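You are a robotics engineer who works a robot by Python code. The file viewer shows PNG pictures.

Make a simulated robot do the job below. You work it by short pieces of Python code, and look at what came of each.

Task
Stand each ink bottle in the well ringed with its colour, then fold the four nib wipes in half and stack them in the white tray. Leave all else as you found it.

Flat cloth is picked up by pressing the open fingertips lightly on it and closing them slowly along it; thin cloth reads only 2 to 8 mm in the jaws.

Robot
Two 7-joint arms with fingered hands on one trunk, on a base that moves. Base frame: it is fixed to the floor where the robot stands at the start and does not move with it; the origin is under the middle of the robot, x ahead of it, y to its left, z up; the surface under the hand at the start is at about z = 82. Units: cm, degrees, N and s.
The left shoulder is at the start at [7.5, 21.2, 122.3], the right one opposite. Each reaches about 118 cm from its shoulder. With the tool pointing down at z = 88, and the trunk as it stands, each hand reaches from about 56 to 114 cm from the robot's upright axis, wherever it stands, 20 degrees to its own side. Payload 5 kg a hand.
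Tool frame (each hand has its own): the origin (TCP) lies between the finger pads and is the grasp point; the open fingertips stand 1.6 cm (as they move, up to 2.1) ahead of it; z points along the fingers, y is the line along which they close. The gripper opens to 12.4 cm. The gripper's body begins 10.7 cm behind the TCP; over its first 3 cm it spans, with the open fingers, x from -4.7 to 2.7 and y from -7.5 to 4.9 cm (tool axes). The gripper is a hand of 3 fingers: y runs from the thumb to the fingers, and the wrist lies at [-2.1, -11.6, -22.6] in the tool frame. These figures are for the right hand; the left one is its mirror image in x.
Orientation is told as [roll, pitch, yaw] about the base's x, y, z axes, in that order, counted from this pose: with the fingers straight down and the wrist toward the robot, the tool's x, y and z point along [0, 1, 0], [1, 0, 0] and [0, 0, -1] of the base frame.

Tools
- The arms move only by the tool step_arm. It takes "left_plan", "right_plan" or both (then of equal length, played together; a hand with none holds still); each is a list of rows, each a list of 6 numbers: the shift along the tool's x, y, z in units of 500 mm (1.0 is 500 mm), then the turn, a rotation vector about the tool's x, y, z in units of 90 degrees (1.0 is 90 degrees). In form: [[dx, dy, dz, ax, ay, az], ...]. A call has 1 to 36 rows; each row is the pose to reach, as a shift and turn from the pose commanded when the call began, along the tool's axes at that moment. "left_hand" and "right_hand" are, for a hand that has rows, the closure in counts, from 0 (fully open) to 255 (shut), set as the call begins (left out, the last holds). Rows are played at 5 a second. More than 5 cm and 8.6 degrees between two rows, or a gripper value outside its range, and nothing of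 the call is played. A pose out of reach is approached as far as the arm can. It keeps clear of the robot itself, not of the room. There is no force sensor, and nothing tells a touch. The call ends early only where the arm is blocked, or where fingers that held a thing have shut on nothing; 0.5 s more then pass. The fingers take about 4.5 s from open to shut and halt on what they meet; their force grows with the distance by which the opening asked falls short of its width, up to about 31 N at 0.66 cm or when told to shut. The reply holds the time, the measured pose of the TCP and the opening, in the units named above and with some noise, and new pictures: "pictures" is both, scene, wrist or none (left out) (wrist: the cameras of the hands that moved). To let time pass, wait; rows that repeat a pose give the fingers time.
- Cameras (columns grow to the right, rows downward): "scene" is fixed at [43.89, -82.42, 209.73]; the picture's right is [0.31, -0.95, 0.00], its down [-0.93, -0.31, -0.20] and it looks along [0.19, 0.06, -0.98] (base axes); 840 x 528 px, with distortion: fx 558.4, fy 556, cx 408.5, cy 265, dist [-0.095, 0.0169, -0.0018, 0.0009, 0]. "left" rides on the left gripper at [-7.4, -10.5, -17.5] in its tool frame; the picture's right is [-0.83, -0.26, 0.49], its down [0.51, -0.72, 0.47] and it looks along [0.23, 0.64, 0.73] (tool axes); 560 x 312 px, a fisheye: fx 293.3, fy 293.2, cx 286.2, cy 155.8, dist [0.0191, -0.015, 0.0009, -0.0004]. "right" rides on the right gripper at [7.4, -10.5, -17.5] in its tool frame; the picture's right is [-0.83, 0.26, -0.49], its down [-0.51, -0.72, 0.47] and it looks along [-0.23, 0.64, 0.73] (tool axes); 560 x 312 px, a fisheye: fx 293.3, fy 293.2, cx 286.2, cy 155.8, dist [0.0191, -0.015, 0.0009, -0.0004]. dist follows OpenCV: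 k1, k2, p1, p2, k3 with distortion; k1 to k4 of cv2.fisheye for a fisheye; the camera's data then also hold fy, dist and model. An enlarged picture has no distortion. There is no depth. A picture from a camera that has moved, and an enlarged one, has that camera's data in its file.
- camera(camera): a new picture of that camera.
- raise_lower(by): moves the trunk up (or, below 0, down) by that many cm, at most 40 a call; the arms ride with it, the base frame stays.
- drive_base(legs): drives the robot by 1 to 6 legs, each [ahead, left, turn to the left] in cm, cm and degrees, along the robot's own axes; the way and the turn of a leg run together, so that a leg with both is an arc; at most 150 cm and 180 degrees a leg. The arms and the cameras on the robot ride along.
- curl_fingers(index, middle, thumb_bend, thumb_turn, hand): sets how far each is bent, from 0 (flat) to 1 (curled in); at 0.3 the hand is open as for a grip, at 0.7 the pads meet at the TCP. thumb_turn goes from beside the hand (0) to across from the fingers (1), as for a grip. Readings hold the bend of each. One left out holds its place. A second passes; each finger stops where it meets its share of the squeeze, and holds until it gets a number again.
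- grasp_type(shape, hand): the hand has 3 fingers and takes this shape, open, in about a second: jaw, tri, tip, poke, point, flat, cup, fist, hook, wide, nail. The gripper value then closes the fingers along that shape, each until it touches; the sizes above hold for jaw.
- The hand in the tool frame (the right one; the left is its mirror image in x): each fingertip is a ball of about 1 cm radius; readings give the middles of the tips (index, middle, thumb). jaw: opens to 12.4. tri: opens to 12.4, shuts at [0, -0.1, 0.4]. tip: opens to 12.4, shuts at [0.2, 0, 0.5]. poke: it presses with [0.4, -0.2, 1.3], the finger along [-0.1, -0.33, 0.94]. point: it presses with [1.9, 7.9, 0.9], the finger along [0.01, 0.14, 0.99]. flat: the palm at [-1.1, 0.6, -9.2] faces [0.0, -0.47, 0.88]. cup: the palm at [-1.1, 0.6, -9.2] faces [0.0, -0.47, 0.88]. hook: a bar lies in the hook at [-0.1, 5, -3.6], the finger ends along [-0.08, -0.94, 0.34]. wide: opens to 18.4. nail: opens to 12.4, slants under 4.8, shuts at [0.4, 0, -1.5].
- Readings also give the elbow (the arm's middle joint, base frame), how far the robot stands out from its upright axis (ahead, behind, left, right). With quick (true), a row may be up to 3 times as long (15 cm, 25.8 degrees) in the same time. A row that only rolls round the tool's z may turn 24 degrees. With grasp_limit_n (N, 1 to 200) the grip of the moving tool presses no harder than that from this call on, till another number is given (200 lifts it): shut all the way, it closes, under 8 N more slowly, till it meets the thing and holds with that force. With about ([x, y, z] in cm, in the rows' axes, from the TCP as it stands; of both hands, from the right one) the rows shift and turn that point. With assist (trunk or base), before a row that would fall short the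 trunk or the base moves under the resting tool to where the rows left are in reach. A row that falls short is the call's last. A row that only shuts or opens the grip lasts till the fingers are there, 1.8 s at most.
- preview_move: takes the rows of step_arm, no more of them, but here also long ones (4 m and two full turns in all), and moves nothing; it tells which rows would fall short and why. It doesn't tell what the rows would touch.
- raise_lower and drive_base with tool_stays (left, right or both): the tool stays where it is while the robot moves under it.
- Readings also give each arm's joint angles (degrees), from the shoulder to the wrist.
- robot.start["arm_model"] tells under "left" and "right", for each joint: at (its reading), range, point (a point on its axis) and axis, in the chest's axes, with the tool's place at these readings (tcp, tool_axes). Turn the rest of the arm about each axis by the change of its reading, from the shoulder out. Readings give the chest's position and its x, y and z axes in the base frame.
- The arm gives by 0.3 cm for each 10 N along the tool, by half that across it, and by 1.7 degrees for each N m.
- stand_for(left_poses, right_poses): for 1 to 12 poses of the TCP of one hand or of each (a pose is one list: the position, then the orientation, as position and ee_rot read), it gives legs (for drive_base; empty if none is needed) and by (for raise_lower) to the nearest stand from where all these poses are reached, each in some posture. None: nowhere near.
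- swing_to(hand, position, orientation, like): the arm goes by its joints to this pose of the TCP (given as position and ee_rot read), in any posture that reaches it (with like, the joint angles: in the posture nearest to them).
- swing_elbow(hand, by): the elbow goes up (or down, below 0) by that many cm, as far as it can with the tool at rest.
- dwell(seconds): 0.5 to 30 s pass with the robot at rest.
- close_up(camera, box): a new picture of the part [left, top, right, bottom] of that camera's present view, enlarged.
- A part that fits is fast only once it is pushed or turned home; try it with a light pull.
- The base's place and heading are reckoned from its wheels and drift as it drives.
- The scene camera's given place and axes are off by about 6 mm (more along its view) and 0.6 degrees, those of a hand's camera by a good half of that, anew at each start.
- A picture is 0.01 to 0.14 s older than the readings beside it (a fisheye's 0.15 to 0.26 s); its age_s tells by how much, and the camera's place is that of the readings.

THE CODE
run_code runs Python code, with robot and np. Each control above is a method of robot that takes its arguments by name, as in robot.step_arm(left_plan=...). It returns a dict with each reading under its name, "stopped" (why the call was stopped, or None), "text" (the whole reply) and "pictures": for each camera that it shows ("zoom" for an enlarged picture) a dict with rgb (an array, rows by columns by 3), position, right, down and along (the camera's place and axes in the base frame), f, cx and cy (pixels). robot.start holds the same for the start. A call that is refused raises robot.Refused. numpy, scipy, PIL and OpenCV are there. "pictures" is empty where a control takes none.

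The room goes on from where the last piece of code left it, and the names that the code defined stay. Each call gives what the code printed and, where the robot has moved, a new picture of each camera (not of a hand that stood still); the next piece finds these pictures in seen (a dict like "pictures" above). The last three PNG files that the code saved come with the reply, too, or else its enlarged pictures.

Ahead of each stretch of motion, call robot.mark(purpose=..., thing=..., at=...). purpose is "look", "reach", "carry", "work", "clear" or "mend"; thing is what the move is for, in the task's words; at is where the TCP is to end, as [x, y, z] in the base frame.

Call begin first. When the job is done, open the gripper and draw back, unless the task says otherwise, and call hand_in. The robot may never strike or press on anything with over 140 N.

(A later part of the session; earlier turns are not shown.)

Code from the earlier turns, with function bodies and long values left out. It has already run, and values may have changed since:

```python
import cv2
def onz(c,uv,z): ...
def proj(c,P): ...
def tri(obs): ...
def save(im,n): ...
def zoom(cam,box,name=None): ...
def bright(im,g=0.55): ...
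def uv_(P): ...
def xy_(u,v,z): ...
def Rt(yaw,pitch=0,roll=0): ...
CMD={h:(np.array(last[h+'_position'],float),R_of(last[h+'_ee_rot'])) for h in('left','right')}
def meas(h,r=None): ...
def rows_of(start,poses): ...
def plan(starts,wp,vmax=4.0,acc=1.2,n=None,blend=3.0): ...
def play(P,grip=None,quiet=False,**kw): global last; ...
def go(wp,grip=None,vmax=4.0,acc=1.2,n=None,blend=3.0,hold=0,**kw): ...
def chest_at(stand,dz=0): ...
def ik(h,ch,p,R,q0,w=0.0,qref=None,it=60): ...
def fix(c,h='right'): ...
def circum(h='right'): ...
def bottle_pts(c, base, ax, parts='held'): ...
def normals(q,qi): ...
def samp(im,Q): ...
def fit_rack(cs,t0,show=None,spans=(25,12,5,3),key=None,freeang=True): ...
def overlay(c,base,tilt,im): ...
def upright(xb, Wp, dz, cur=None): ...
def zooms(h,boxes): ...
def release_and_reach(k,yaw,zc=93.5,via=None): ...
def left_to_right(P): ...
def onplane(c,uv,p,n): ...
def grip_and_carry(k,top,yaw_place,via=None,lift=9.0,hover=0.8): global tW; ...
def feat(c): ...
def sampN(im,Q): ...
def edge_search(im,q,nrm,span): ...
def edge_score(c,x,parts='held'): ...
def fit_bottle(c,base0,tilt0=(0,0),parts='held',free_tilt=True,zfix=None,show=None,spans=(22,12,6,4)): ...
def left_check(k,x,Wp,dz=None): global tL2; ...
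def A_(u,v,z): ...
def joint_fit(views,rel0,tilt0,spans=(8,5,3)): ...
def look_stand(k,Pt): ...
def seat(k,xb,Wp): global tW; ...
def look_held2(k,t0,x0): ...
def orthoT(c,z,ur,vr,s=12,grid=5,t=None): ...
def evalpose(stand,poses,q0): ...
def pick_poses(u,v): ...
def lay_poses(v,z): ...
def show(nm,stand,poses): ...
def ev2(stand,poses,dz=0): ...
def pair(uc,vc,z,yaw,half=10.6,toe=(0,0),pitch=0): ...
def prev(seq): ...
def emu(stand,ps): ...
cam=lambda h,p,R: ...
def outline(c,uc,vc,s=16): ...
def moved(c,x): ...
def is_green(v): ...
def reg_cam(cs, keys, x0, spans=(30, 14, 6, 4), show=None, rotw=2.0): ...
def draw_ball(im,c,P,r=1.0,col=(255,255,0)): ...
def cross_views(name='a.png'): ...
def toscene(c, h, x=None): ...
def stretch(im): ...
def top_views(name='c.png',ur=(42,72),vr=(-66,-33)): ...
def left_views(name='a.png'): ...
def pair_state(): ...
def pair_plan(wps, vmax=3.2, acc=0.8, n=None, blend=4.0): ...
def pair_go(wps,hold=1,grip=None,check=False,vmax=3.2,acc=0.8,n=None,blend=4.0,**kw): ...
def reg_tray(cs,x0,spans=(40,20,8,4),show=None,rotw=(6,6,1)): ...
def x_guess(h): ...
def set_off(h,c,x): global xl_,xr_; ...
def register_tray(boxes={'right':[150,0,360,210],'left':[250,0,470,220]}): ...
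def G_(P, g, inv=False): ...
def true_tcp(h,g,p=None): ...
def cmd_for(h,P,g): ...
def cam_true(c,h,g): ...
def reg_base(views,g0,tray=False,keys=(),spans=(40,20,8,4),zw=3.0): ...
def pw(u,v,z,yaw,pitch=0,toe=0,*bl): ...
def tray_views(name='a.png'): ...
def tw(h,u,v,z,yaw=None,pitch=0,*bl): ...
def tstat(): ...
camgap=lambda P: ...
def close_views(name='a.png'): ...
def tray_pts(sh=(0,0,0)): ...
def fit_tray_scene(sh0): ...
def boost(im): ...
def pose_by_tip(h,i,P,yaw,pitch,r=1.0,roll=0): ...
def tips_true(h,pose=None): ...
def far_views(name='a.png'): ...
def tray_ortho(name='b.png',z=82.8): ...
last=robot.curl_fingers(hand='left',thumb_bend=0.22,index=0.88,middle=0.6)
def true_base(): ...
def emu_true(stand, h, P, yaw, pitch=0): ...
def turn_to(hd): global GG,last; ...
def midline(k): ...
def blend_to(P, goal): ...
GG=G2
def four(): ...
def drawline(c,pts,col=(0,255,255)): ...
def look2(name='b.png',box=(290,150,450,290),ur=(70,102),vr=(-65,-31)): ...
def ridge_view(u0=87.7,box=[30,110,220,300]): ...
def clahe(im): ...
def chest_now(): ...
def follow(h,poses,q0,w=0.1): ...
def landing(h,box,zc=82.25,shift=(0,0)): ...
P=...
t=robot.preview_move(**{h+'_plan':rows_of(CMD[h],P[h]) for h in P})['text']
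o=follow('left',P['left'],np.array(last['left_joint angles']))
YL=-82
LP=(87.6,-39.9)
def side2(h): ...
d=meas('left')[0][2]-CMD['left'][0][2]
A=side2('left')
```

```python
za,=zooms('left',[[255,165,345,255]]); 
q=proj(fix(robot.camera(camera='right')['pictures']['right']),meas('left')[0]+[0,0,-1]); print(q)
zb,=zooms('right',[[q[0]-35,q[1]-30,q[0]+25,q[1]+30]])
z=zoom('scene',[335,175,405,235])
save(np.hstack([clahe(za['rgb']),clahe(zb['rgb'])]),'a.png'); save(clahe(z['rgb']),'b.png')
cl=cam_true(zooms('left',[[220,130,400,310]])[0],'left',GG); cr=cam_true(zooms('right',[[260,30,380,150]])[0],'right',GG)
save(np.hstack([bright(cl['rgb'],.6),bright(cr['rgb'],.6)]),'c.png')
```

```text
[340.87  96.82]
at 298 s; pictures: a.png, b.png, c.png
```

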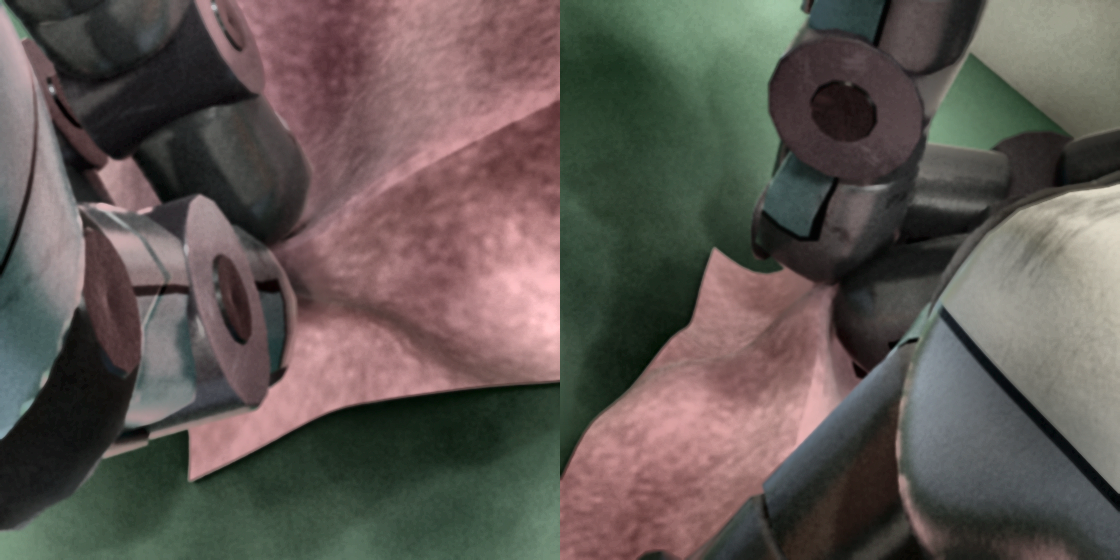

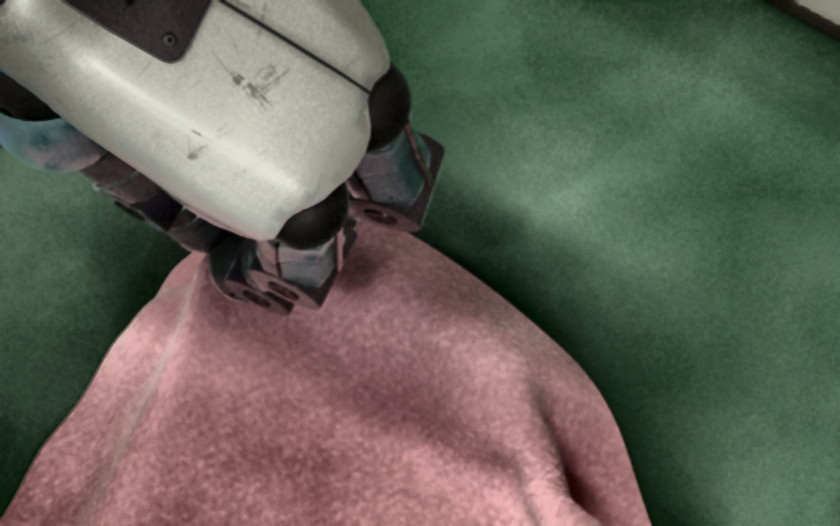

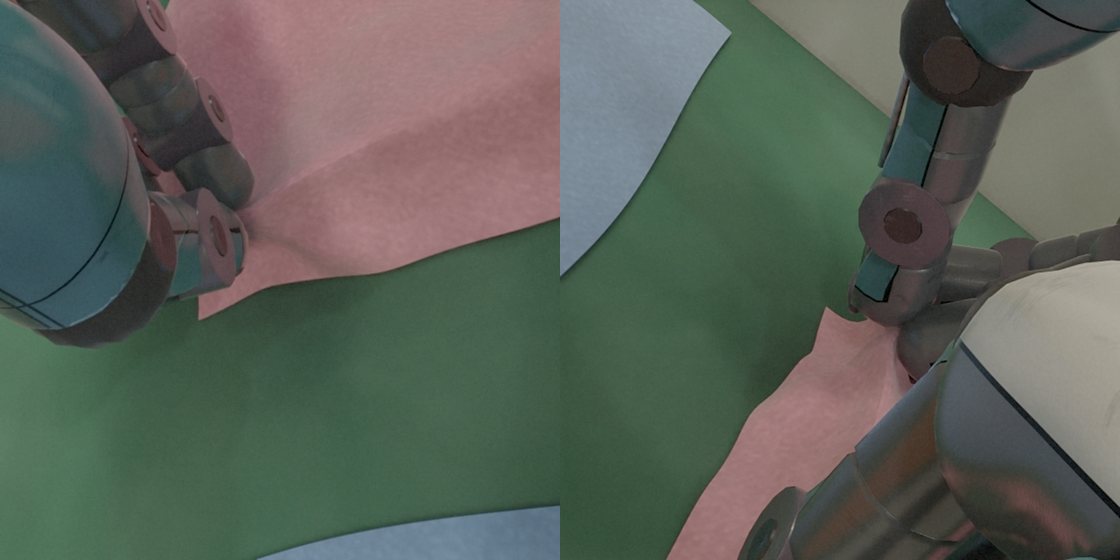

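```python
print(true_base(),pair_state())
(bu,bv),hd=true_base(); STAND=(bu,bv,-51)
def rot_about_base(u,v,d):
    a=np.radians(d); x,y=u-bu,v-bv; return bu+x*np.cos(a)-y*np.sin(a), bv+x*np.sin(a)+y*np.cos(a)
dturn=hd+51
cu,cv=rot_about_base(62.5,-99.0,dturn); print('carry centre',cu,cv,dturn)
for pit in (0,-15):
    wps=[pw(79.3,-44,96,-86),pw(80.5,-47,108,-72,pit*0.5),pw(cu,cv,114.5,-91+dturn,pit)]
    P=pair_plan(wps,vmax=2.6,acc=0.5)
    t=robot.preview_move(**{h+'_plan':rows_of(CMD[h],P[h]) for h in P})['text']; print(len(P['left']),camgap(P),t[:400])
    for h in P:
        o=follow(h,P[h],np.array(last[h+'_joint angles'])); print(h,o[-1][0].round(),max(x[1] for x in o),'elb',uv_(o[-1][2][3]),'wr',uv_(o[-1][2][5]),'tcp',uv_(P[h][-1][0]))
# at the tray
chT=chest_at(STAND)
for h,u,y in (('left',71.7,-85),('right',54.4,3)):
    q=np.array(last[h+'_joint angles'])
    for v,z in ((-99,114.5),(-104,106),(-117,94),(-107,85)):
        q,e,pts=ik(h,chT,xy_(u,v,z),Rt(y),q,it=80); print(h,v,z,q.round(),round(e,2),'elb',uv_(pts[3]).round(),'wr',uv_(pts[5]).round())
```

```text
(array([ -3.58, -46.67]), np.float64(-12.041476742537615)) (array([ 80.61, -39.25,  85.24]), -88.99160080308594)
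carry centre 80.70653293135037 -45.81012763722585 38.95852325746239
21 19.88866936238798 every row is in reach
left fingertips at the last pose, as now bent (base frame): [[79.5, -57.1, 114.2], [81.4, -55.4, 114.4], [79.4, -55.4, 114.5]]
right fingertips at the last pose, as now bent (base frame): [[65.0, -62.6, 113.4], [66.2, -64.7, 113.5], [63.9, -64.3, 113.6]]
left [105.  42. -49.  82.  74. -84.   1.] 3.2411544129188605e-05 elb [ 52.1   -5.72 116.28] wr [ 82.41 -30.18 137.39] tcp [ 89.15 -39.49 114.7 ]
right [123.  24. -79.  91.  87. -67.  13.] 2.0958609245736378e-05 elb [ 42.55 -93.9  126.7 ] wr [ 69.12 -59.81 136.43] tcp [ 75.75 -50.27 113.79]
21 19.856458316795337 every row is in reach
left fingertips at the last pose, as now bent (base frame): [[79.5, -57.2, 114.4], [81.4, -55.5, 114.5], [79.4, -55.5, 114.3]]
right fingertips at the last pose, as now bent (base frame): [[65.1, -62.7, 113.1], [66.2, -64.7, 113.9], [63.9, -64.3, 113.6]]
left [ 97.  47. -43.  90.  74. -69.   1.] 3.393246626569707e-05 elb [ 48.81  -1.55 112.2 ] wr [ 78.98 -25.91 133.65] tcp [ 89.15 -39.49 114.7 ]
right [128.  23. -85.  96.  75. -68.  17.] 1.598925479196968e-05 elb [ 42.76 -92.71 130.09] wr [ 65.38 -55.16 136.5 ] tcp [ 75.75 -50.27 113.79]
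left -99 114.5 [105.  42. -48.  81.  75. -83.  -3.] 0.0 elb [ 64. -49. 116.] wr [ 73. -87. 137.]
left -104 106 [101.  37. -51.  76.  71. -76.  -4.] 0.0 elb [ 63. -52. 113.] wr [ 73. -92. 129.]
left -117 94 [101.  21. -54.  50.  67. -64. -14.] 0.0 elb [ 57. -64. 110.] wr [  73. -105.  117.]
left -107 85 [ 89.  33. -54.  69.  66. -61. -10.] 0.0 elb [ 60. -53. 104.] wr [ 73. -95. 108.]
right -99 114.5 [126.  24. -82.  90.  88. -65.  15.] 0.0 elb [   0. -111.  129.] wr [  43. -102.  137.]
right -104 106 [120.  26. -85.  88.  85. -60.   9.] 0.0 elb [  -1. -112.  124.] wr [  43. -107.  129.]
right -117 94 [111.  25. -85.  70.  90. -54. -12.] 0.0 elb [  -1. -111.  117.] wr [  43. -120.  117.]
right -107 85 [107.  25. -91.  82.  78. -46.   4.] 0.0 elb [  -1. -111.  113.] wr [  43. -110.  108.]
at 298 s; pictures: scene
```

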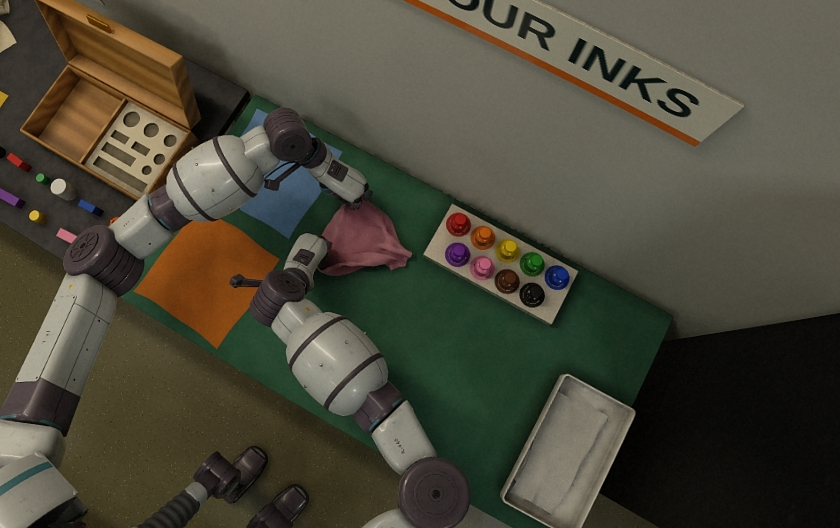

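```python
wps=[pw(79.3,-44,96,-86),pw(80.0,-47,107,-72),pw(cu,cv,114.5,-91+dturn)]
P=pair_plan(wps,vmax=2.4,acc=0.4); n=len(P['left'])
P['right']=[(p+np.array([0,0,1.2])*min(1,(i+1)/6),R) for i,(p,R) in enumerate(P['right'])]
P['left']=[(p+(P['right'][i][0]-p)/17.3*0.3*min(1,(i+1)/4),R) for i,(p,R) in enumerate(P['left'])]
for h in P: P[h]+= [P[h][-1]]
robot.mark(purpose='carry',thing='pink nib wipe',at=list(map(float,P['right'][-1][0])))
play(P); tstat()
za,=zooms('left',[[248,0,560,312]]); zb,=zooms('right',[[120,0,432,312]]); z=zoom('scene',[280,140,480,300])
save(np.hstack([bright(za['rgb'],.7),bright(zb['rgb'],.7)]),'a.png'); save(bright(z['rgb'],.7),'b.png')
```

```text
left uv [ 88.91 -39.61 114.73] rot [0.0, 0.5, -54.7] w 0.01 q [104.9, 41.7, -48.7, 82.8, 73.6, -83.6, 0.7] elb [ 51.99  -5.6  116.12] tips [[-0.9, 0.85, 0.53], [1.62, 0.55, 0.34], [-0.04, -0.58, 0.22]]
right uv [ 75.75 -50.18 114.99] rot [0.0, 0.2, 33.4] w 0.55 q [122.9, 23.8, -78.0, 90.9, 86.6, -67.7, 12.9] elb [ 42.63 -93.71 126.91] tips [[0.79, 1.14, 0.39], [-1.51, 0.98, 0.28], [0.05, -0.66, 0.19]]
t 302.4 stopped None base [-10.91, -45.73, -22.4] chest [-5.35, -47.93, 123.46]
left true [ 87.29 -40.4  115.03] meas-cmd [-0.    0.07  0.02]
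right true [ 73.88 -51.24 115.2 ] meas-cmd [ 0.02  0.09 -0.  ]
at 302 s; pictures: scene, right, left, a.png, b.png
```

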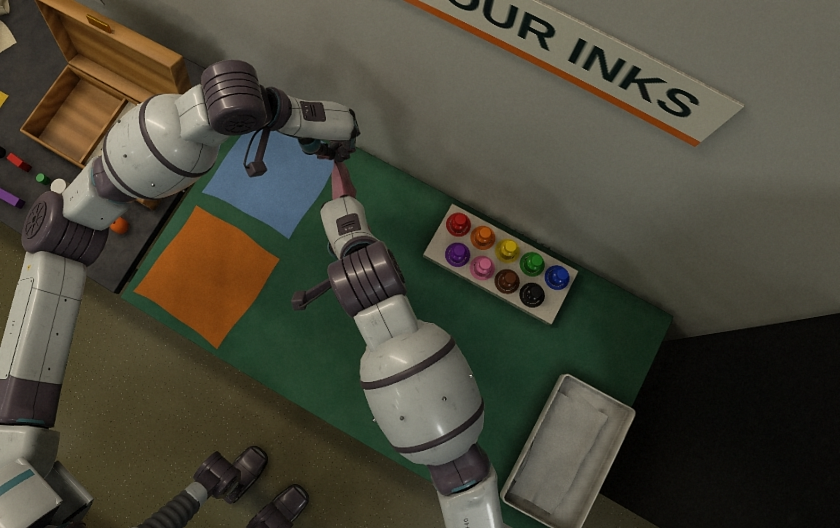

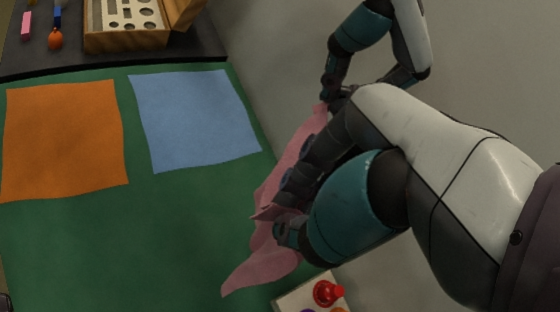

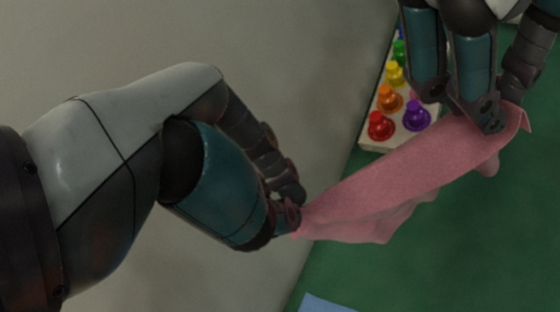

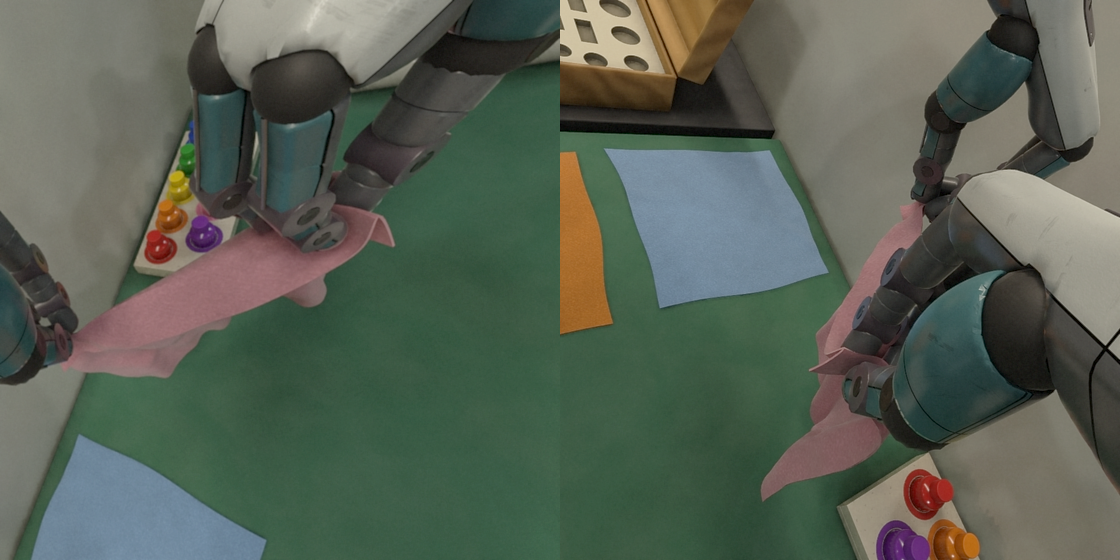

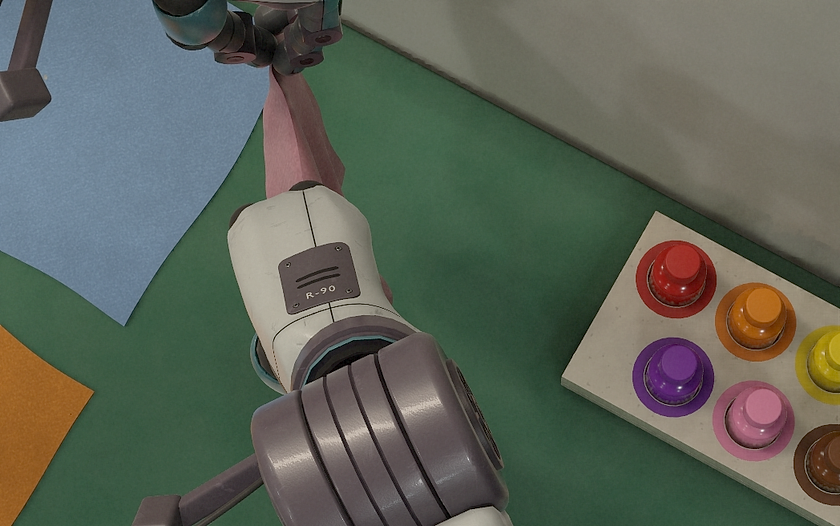

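```python
cl=cam_true(zooms('left',[[280,60,540,312]])[0],'left',GG); cr=cam_true(zooms('right',[[180,150,342,312]])[0],'right',GG)
cs=zoom('scene',[300,130,400,250])
save(np.hstack([cv2.resize(clahe(cl['rgb']),(560,560)) if False else clahe(cl['rgb']),clahe(cr['rgb'])[:cl['rgb'].shape[0]]]) if cl['rgb'].shape[0]<=cr['rgb'].shape[0] else clahe(cl['rgb']),'a.png'); save(clahe(cs['rgb']),'b.png')
print(cl['rgb'].shape,cr['rgb'].shape,uv_(cl['position']),uv_(cr['position']))
for p in ((105,510),(110,480)):
    for z in (90,92,94): print(p,z,uv_(onz(cr,p,z)))
```

```text
(560, 560, 3) (560, 560, 3) [ 74.73 -37.9  132.05] [ 61.1  -52.61 133.14]
(105, 510) 90 [ 72.01 -56.17  90.  ]
(105, 510) 92 [ 71.5 -56.   92. ]
(105, 510) 94 [ 71.   -55.84  94.  ]
(110, 480) 90 [ 72.59 -55.18  90.  ]
(110, 480) 92 [ 72.05 -55.06  92.  ]
(110, 480) 94 [ 71.52 -54.94  94.  ]
at 304 s; pictures: a.png, b.png
```

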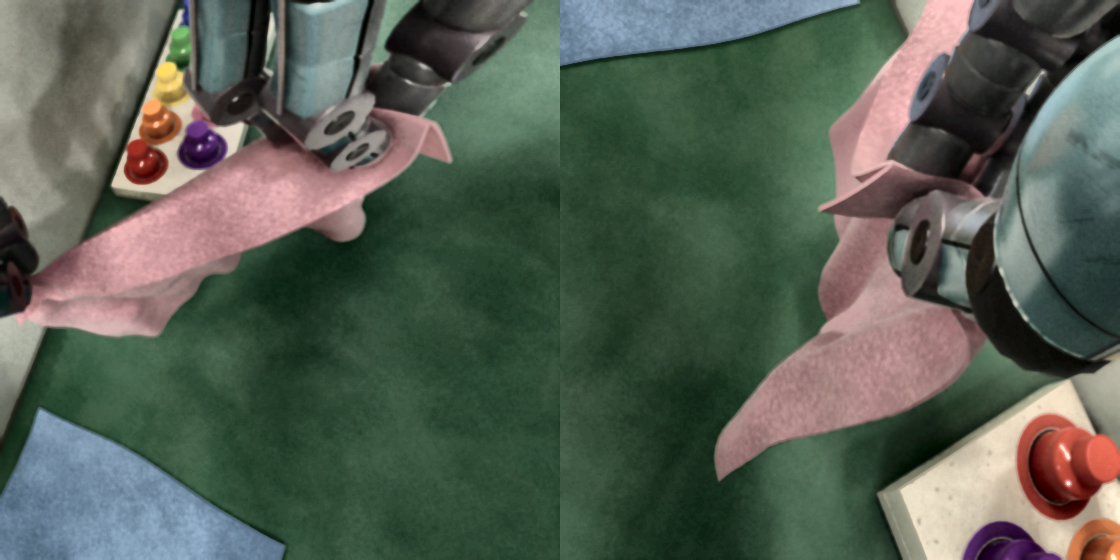

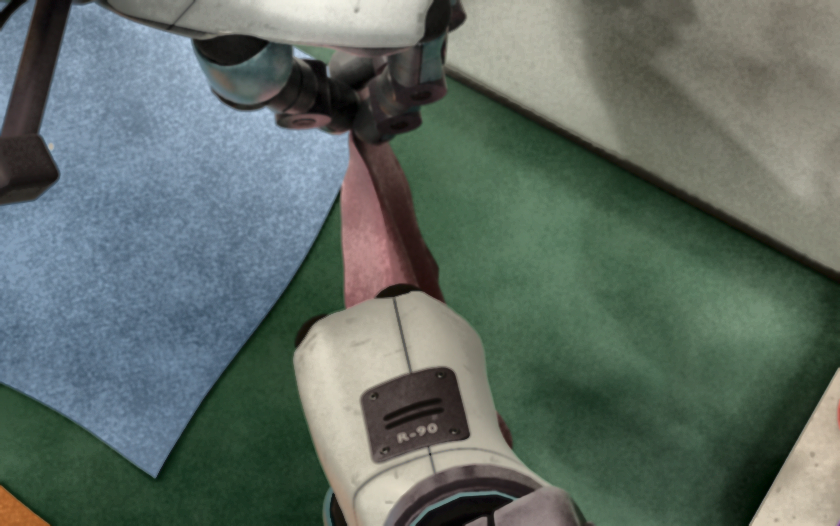

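```python
robot.mark(purpose='carry',thing='pink nib wipe',at=list(map(float,xy_(54.4,-99,115))))
turn_to(-51); tstat()
za,=zooms('left',[[248,0,560,312]]); zb,=zooms('right',[[120,0,432,312]])
save(np.hstack([bright(za['rgb'],.7),bright(zb['rgb'],.7)]),'a.png')
```

```text
left uv [ 75.74 -94.64 114.67] rot [0.0, 0.5, -91.2] w 0.0 q [104.9, 41.7, -48.7, 82.8, 73.6, -83.6, 0.6] elb [ 66.11 -45.53 116.11] tips [[-0.91, 0.7, 0.58], [1.62, 0.55, 0.34], [0.07, -0.57, 0.13]]
right uv [ 58.76 -95.39 114.98] rot [-0.1, 0.5, -3.0] w 0.55 q [123.0, 23.7, -78.1, 90.8, 86.7, -68.0, 12.9] elb [   6.33 -110.78  126.89] tips [[0.79, 1.14, 0.39], [-1.51, 0.98, 0.28], [0.05, -0.66, 0.19]]
t 306.6 stopped None base [-10.35, -45.63, -58.7] chest [-7.6, -50.61, 123.46]
turned -38.382781534445705 [  0.56   0.1  -36.3 ] guess (array([ -3.06, -46.46]), np.float64(-50.01127674253762))
left true [ 71.98 -97.51 114.97] meas-cmd [0. 0. 0.]
right true [ 54.63 -97.82 115.19] meas-cmd [0. 0. 0.]
at 307 s; pictures: scene, right, left, a.png
```

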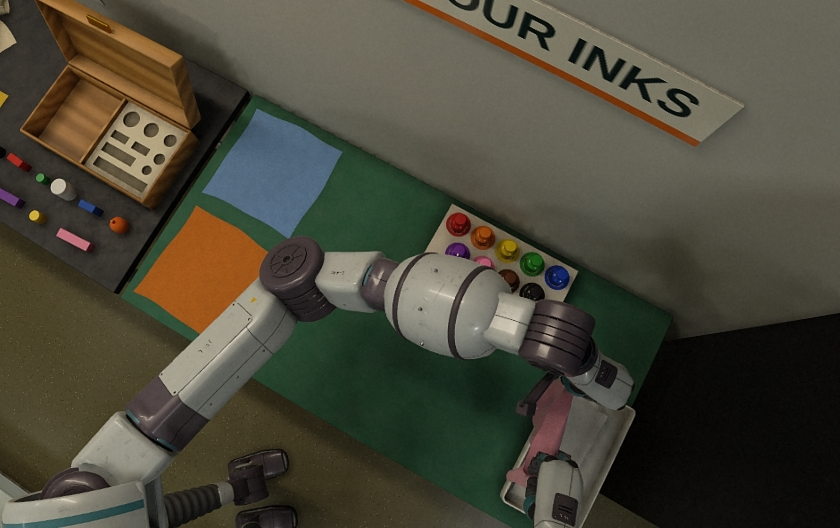

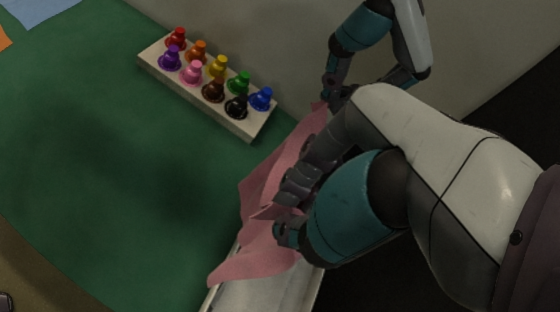

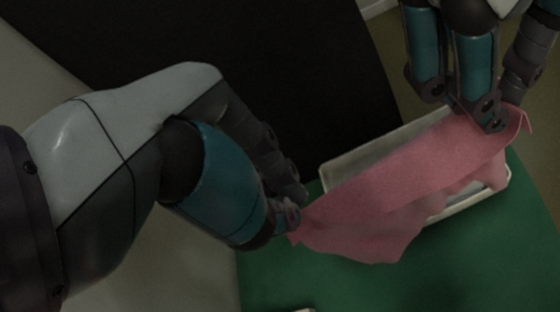

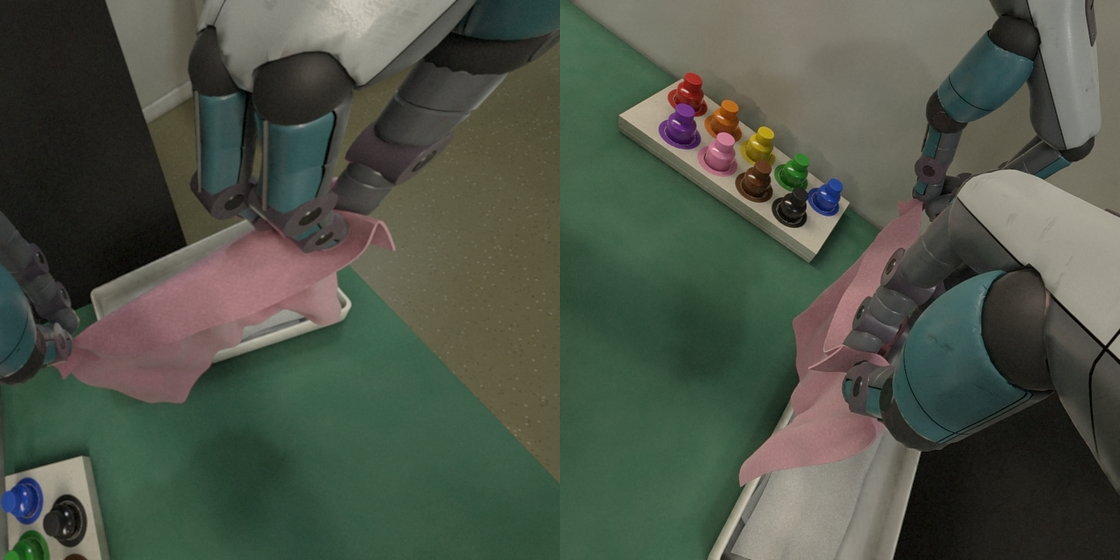

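```python
import time; time.sleep(2.5)
vw=[('right',zooms('right',[[150,100,362,312]])[0]),('left',zooms('left',[[300,60,540,300]])[0])]
G2=reg_base(vw,GG,tray=True,spans=(24,12,6,4))
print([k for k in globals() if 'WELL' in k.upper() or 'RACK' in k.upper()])
cr=cam_true(zooms('right',[[120,0,300,180]])[0],'right',G2)
cs=zoom('scene',[410,190,590,340])
save(np.hstack([bright(orthoT(c,84.6,(80,102),(-98,-58),14),.7) for c in (cr,)]+[bright(orthoT(cs,84.6,(80,102),(-98,-58),14),.7)]),'b.png')
```

```text
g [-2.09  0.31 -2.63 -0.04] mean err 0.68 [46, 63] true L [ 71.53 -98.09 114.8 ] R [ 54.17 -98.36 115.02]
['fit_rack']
at 310 s; pictures: a.png, b.png
```

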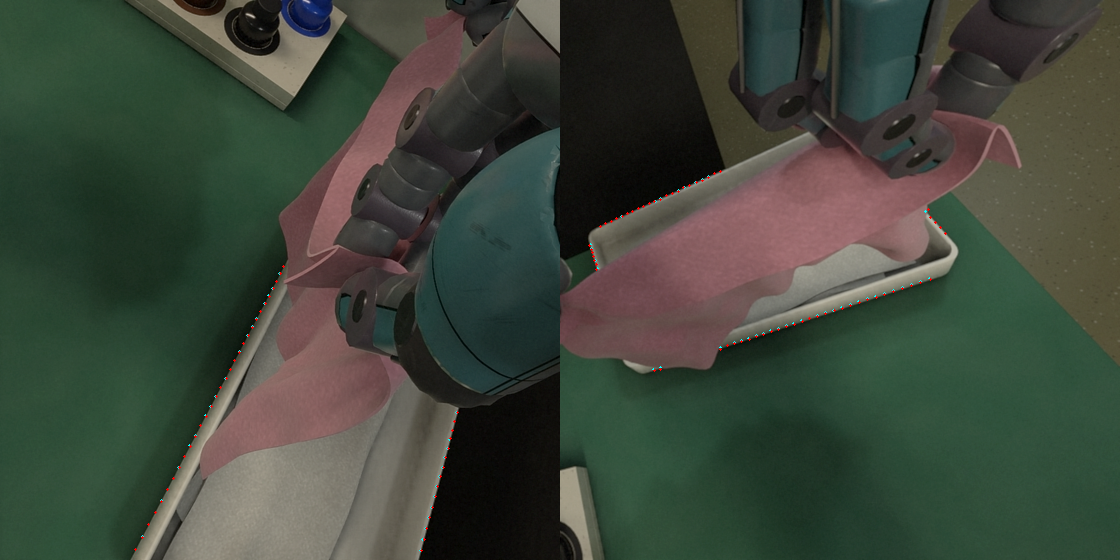

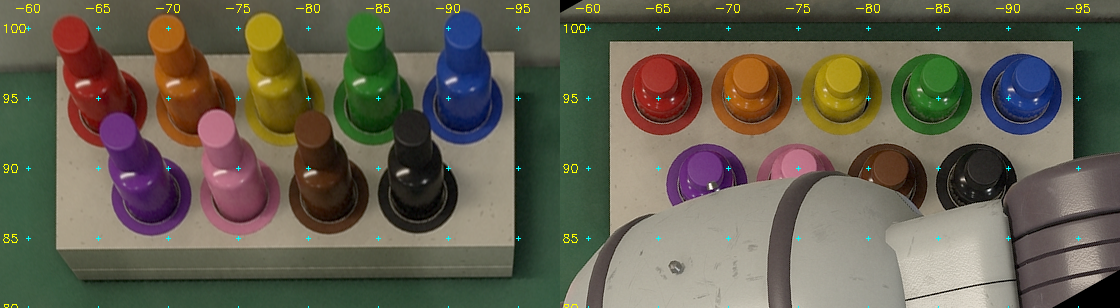

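```python
GG=G2; time.sleep(2.5)
cr=cam_true(zooms('right',[[190,150,340,300]])[0],'right',GG); cl=cam_true(zooms('left',[[330,130,530,300]])[0],'left',GG); cs=zoom('scene',[480,360,640,520])
def gridim(im,st=50):
    im=im.copy()
    for x in range(0,im.shape[1],st):
        cv2.putText(im,str(x),(x+1,10),0,0.35,(255,255,0),1)
        for y in range(0,im.shape[0],st): cv2.drawMarker(im,(x,y),(0,255,255),cv2.MARKER_CROSS,4,1)
    for y in range(st,im.shape[0],st): cv2.putText(im,str(y),(1,y-2),0,0.35,(255,255,0),1)
    return im
save(np.hstack([gridim(bright(cr['rgb'],.6)),gridim(bright(cl['rgb'],.6))]),'a.png'); save(gridim(bright(cs['rgb'],.6)),'b.png')
```

```text
at 311 s; pictures: a.png, b.png
```

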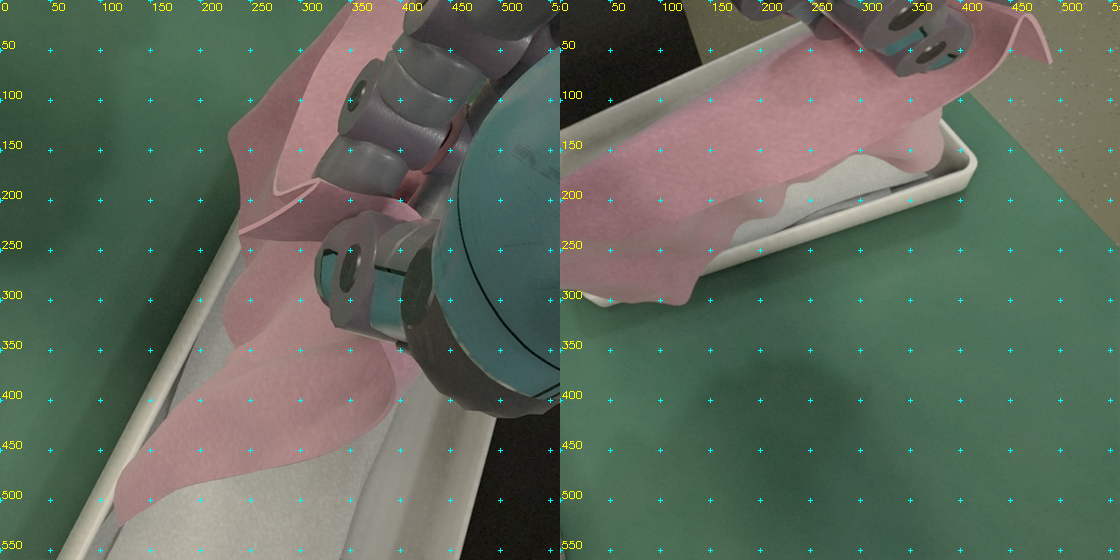

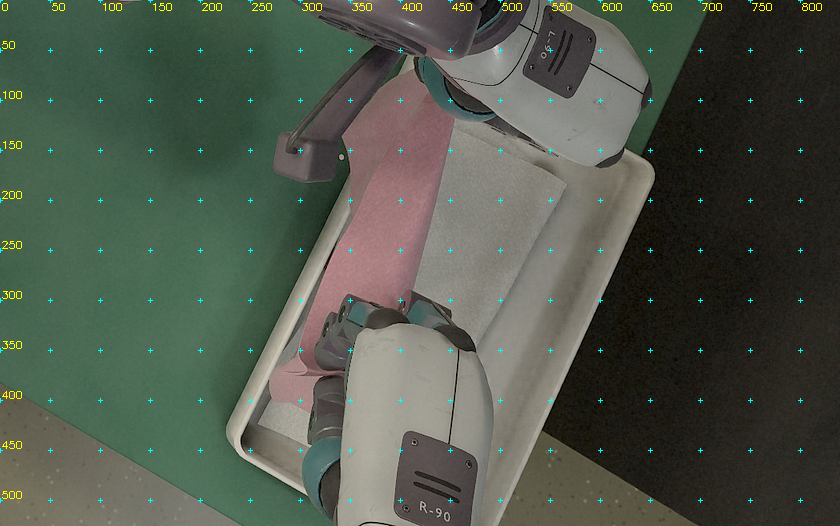

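```python
for nm,obs in (('far-bottom',[(cr,(228,134)),(cl,(122,303)),(cs,(341,136))]),('near-bottom',[(cr,(115,485)),(cl,(372,168)),(cs,(270,385))]),('near corner',[(cr,(121,527)),(cs,(272,400))]),('wave',[(cr,(224,310)),(cl,(205,217))]),('top near corner',[(cr,(239,235)),(cl,(490,62))])):
    X,e=tri(obs); print(nm,uv_(X),e)
```

```text
far-bottom [ 67.68 -97.78  92.82] [0.13, 0.31, 0.35]
near-bottom [  51.53 -100.18   95.34] [0.13, 0.11, 0.23]
near corner [  50.7  -101.2    94.29] [0.0, 0.0]
wave [  60.56 -101.63   91.95] [0.05, 0.05]
top near corner [ 53.24 -95.94 113.4 ] [0.1, 0.1]
at 311 s; pictures: none, as the robot has not moved
```

```python
cr=cam_true(zooms('right',[[190,80,410,300]])[0],'right',GG); cl=cam_true(zooms('left',[[270,60,540,312]])[0],'left',GG); cs=zoom('scene',[480,360,640,520])
def ov(c):
    im=clahe(c['rgb'])
    for v,col in ((-98,(0,255,255)),(-102,(255,255,0))):
        for u in range(50,77,2):
            p=proj(c,np.array([xy_(u,v,92.5)]))[0]; cv2.circle(im,(int(p[0]),int(p[1])),2,col,-1)
            if u%10==0: cv2.putText(im,str(u),(int(p[0])+3,int(p[1])),0,0.35,col,1)
    for z in range(94,114,2):
        p=proj(c,np.array([xy_(74,-98,z)]))[0]; cv2.circle(im,(int(p[0]),int(p[1])),2,(0,255,0),-1)
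    return im
save(np.hstack([ov(cr),ov(cl)]),'a.png'); save(ov(cs),'b.png')
```

```text
at 311 s; pictures: a.png, b.png
```

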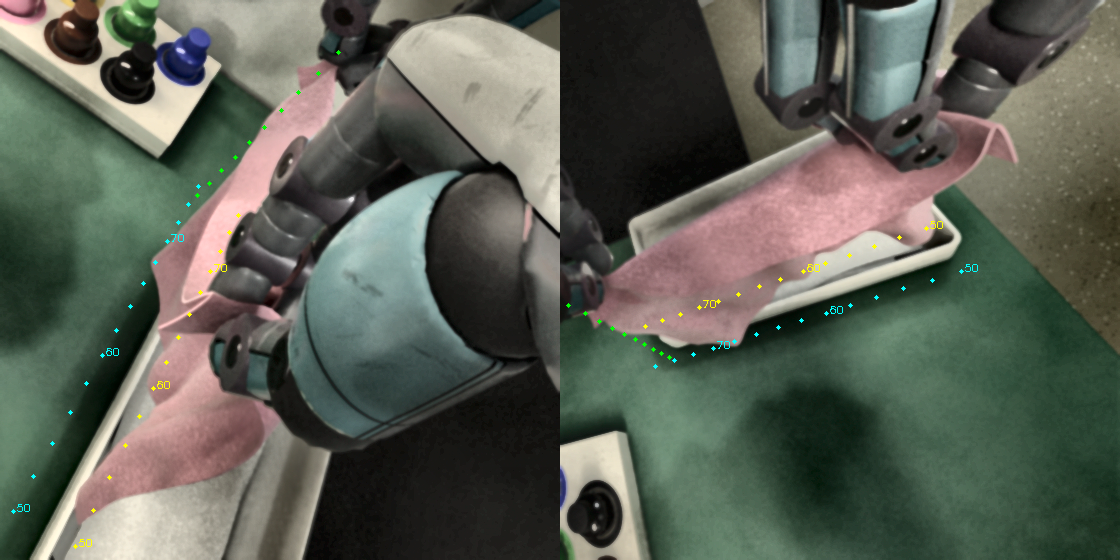

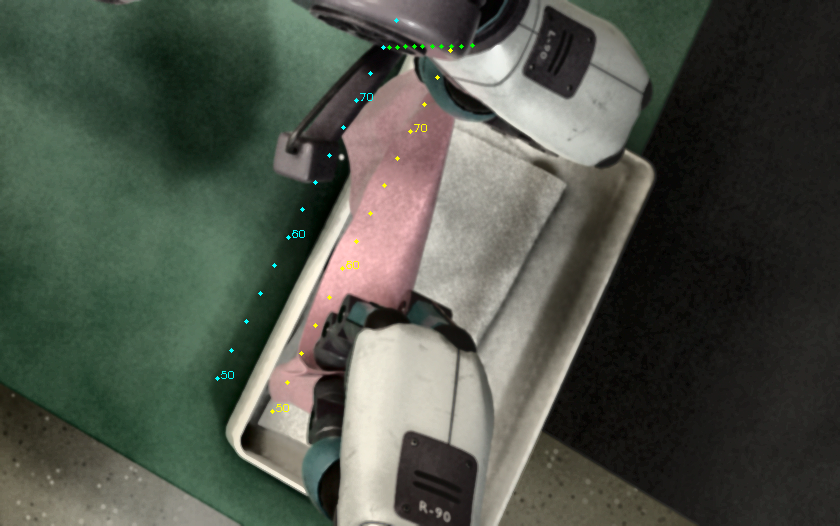

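```python
def yaw_true(h):
    y=CMD[h][1][:,1]; y=uv_(y); return float(np.degrees(np.arctan2(y[1],y[0])))+GG[2]
print(yaw_true('left'),yaw_true('right'))
P=plan(CMD,{'left':[tw('left',71.6,-97.6,110.5,-86)],'right':[tw('right',53.7,-97.6,108.7,-58)]},n=14)
for h in P: P[h]+=[P[h][-1]]
t=robot.preview_move(**{h+'_plan':rows_of(CMD[h],P[h]) for h in P})['text']; print(camgap(P),t[:200])
def hang_views():
    time.sleep(2.5)
    cr=cam_true(zooms('right',[[100,52,360,312]])[0],'right',GG); cl=cam_true(zooms('left',[[270,60,540,312]])[0],'left',GG); cs=zoom('scene',[470,350,650,528])
    save(np.hstack([gridim(bright(cr['rgb'],.6)),gridim(bright(cl['rgb'],.6))]),'a.png'); save(gridim(bright(cs['rgb'],.6)),'b.png'); return cr,cl,cs
if 'fall short' not in t:
    robot.mark(purpose='carry',thing='pink nib wipe',at=list(map(float,P['right'][-1][0])))
    play(P); tstat(); cr,cl,cs=hang_views()
```

```text
-82.63447354170947 5.565526458290547
9.050413434747773 every row is in reach
left fingertips at the last pose, as now bent (base frame): [[55.0, -107.8, 109.9], [57.5, -107.8, 110.1], [56.1, -106.5, 110.2]]
right fingertips at the last pose, as now bent (
left uv [ 75.58 -94.29 110.3 ] rot [0.0, 0.3, -94.3] w 0.0 q [100.2, 43.0, -48.4, 84.1, 74.3, -80.2, -3.1] elb [ 65.78 -43.94 114.  ] tips [[-0.91, 0.7, 0.58], [1.62, 0.55, 0.34], [0.07, -0.57, 0.13]]
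right uv [ 58.24 -94.69 108.71] rot [0.3, 0.0, -66.5] w 0.52 q [125.0, 17.0, -88.4, 98.4, 60.2, -91.4, 88.1] elb [  11.23 -108.17  128.79] tips [[0.79, 1.14, 0.39], [-1.47, 0.99, 0.49], [0.05, -0.66, 0.19]]
t 314.1 stopped None base [-10.35, -45.64, -58.8] chest [-7.76, -50.59, 123.89]
left true [ 71.39 -97.74 110.43] meas-cmd [-0.23 -0.1  -0.07]
right true [ 53.69 -97.63 108.75] meas-cmd [-0.02 -0.03  0.05]
at 314 s; pictures: scene, right, left, a.png, b.png
```

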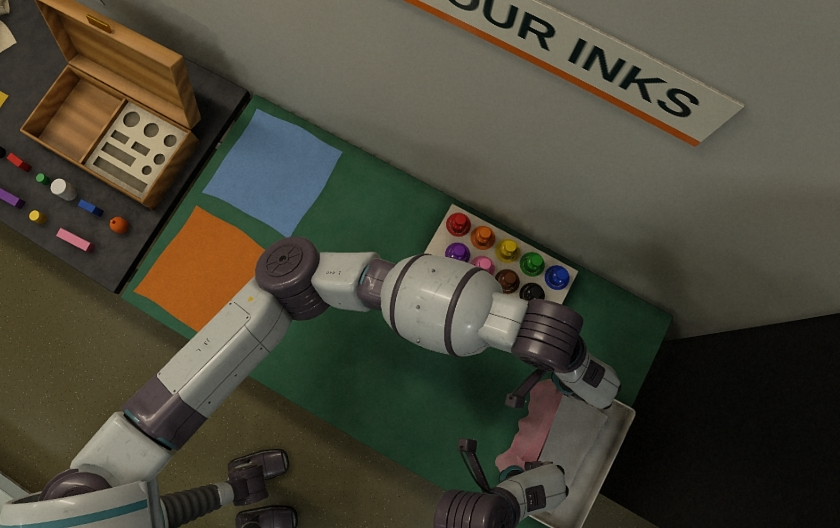

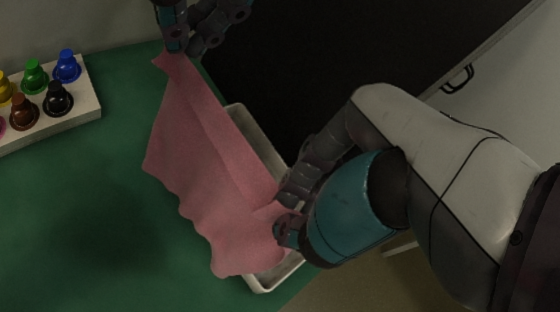

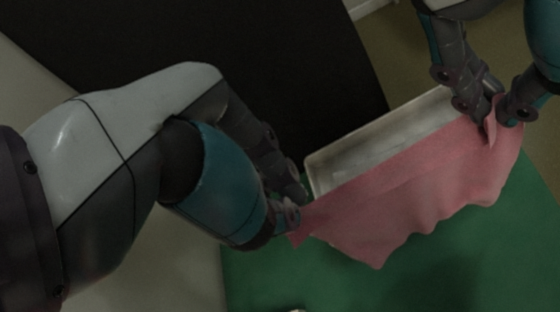

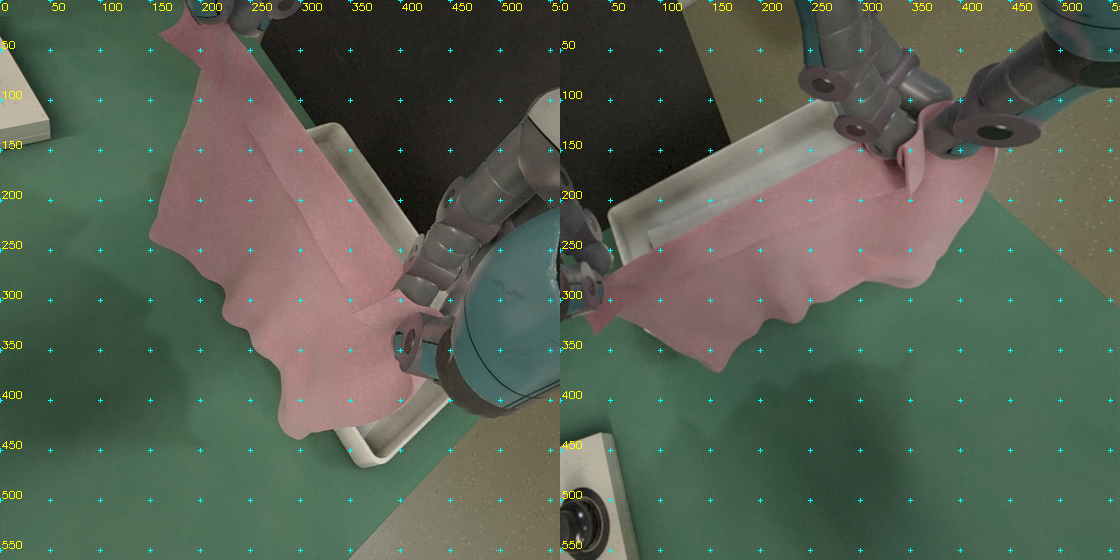

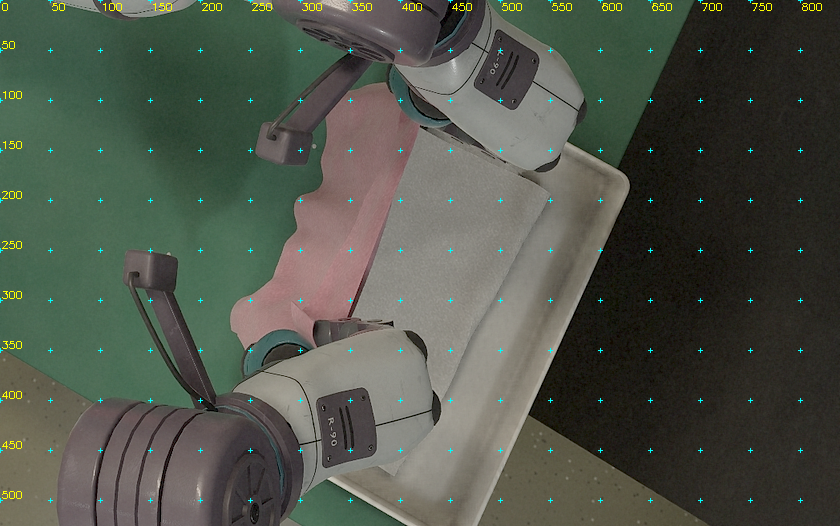

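```python
for nm,obs in (('far-bottom',[(cr,(149,237)),(cl,(160,372)),(cs,(327,102))]),('near-bottom',[(cr,(294,436)),(cl,(356,287)),(cs,(232,318))]),('wave1',[(cr,(224,320)),(cl,(238,323)),(cs,(294,200))]),('top far corner',[(cr,(160,33)),(cl,(35,336))]),('top near corner',[(cr,(352,314)),(cl,(350,197)),(cs,(292,302))])):
    X,e=tri(obs); print(nm,uv_(X),e)
za,=zooms('right',[[190,170,330,310]]); zb,=zooms('left',[[430,80,560,230]])
save(np.hstack([clahe(za['rgb']),clahe(zb['rgb'])]),'a.png')
```

```text
far-bottom [ 70.25 -95.88  87.83] [0.01, 0.22, 0.22]
near-bottom [ 52.21 -97.55  85.86] [0.75, 0.46, 0.33]
wave1 [ 62.28 -97.68  86.34] [0.29, 0.1, 0.32]
top far corner [ 73.55 -96.3  105.59] [0.07, 0.07]
top near corner [ 56.1  -95.93 107.12] [0.19, 0.11, 0.28]
at 314 s; pictures: a.png
```

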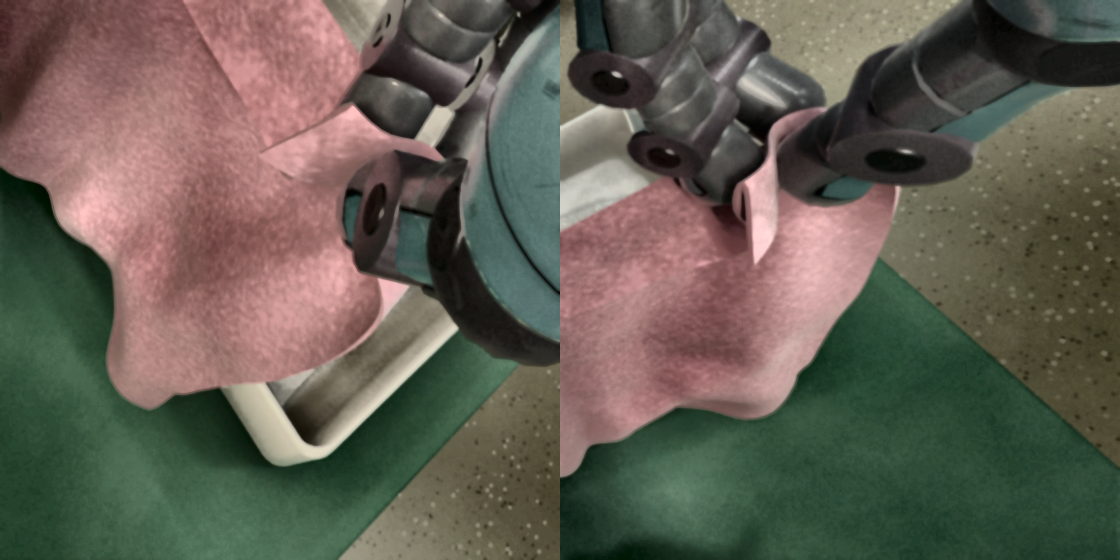

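```python
def both(pts,uL=71.4,uR=53.6,yl=-86,yr=-58,dzl=0.2):
    return {'left':[tw('left',uL,v,z+dzl,yl) for v,z in pts],'right':[tw('right',uR,v,z,yr) for v,z in pts]}
P=plan(CMD,both([(-97.8,104.6),(-103,100.2),(-112,96.7)]),vmax=1.7,acc=0.4,blend=3)
for h in P: P[h]+=[P[h][-1]]
t=robot.preview_move(**{h+'_plan':rows_of(CMD[h],P[h]) for h in P})['text']; print(len(P['left']),camgap(P),t[:100])
def tray_look():
    cr=cam_true(zooms('right',[[40,32,320,312]])[0],'right',GG); cl=cam_true(zooms('left',[[280,52,540,312]])[0],'left',GG); cs=zoom('scene',[470,350,650,528])
    save(np.hstack([bright(cr['rgb'],.6),bright(cl['rgb'],.6)]),'a.png')
    save(np.hstack([bright(orthoT(c,83.2,(44,79),(-122,-94),15),.65) for c in (cr,cl,cs)]),'b.png'); return cr,cl,cs
if 'fall short' not in t:
    robot.mark(purpose='carry',thing='pink nib wipe',at=list(map(float,P['right'][-1][0])))
    play(P); tstat(); cr,cl,cs=tray_look()
```

```text
19 8.721541573007624 every row is in reach
left fingertips at the last pose, as now bent (base frame): [[52.7, -121.9, 96
left uv [  76.13 -108.62   96.7 ] rot [0.1, 0.3, -94.3] w 0.0 q [98.0, 26.8, -53.1, 62.1, 66.7, -68.2, -10.2] elb [ 61.45 -56.53 110.1 ] tips [[-0.91, 0.7, 0.58], [1.62, 0.55, 0.34], [0.07, -0.57, 0.13]]
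right uv [  58.83 -109.04   96.63] rot [0.3, 0.2, -66.5] w 0.52 q [116.7, 22.6, -92.9, 87.5, 53.1, -76.7, 78.1] elb [   7.31 -110.47  121.88] tips [[0.79, 1.14, 0.39], [-1.47, 0.99, 0.49], [0.05, -0.66, 0.19]]
t 318.2 stopped None base [-10.35, -45.63, -58.8] chest [-7.75, -50.58, 123.96]
left true [  71.27 -112.07   96.83] meas-cmd [-0.14 -0.05 -0.07]
right true [  53.62 -111.99   96.67] meas-cmd [ 0.02  0.01 -0.03]
at 318 s; pictures: scene, right, left, a.png, b.png
```

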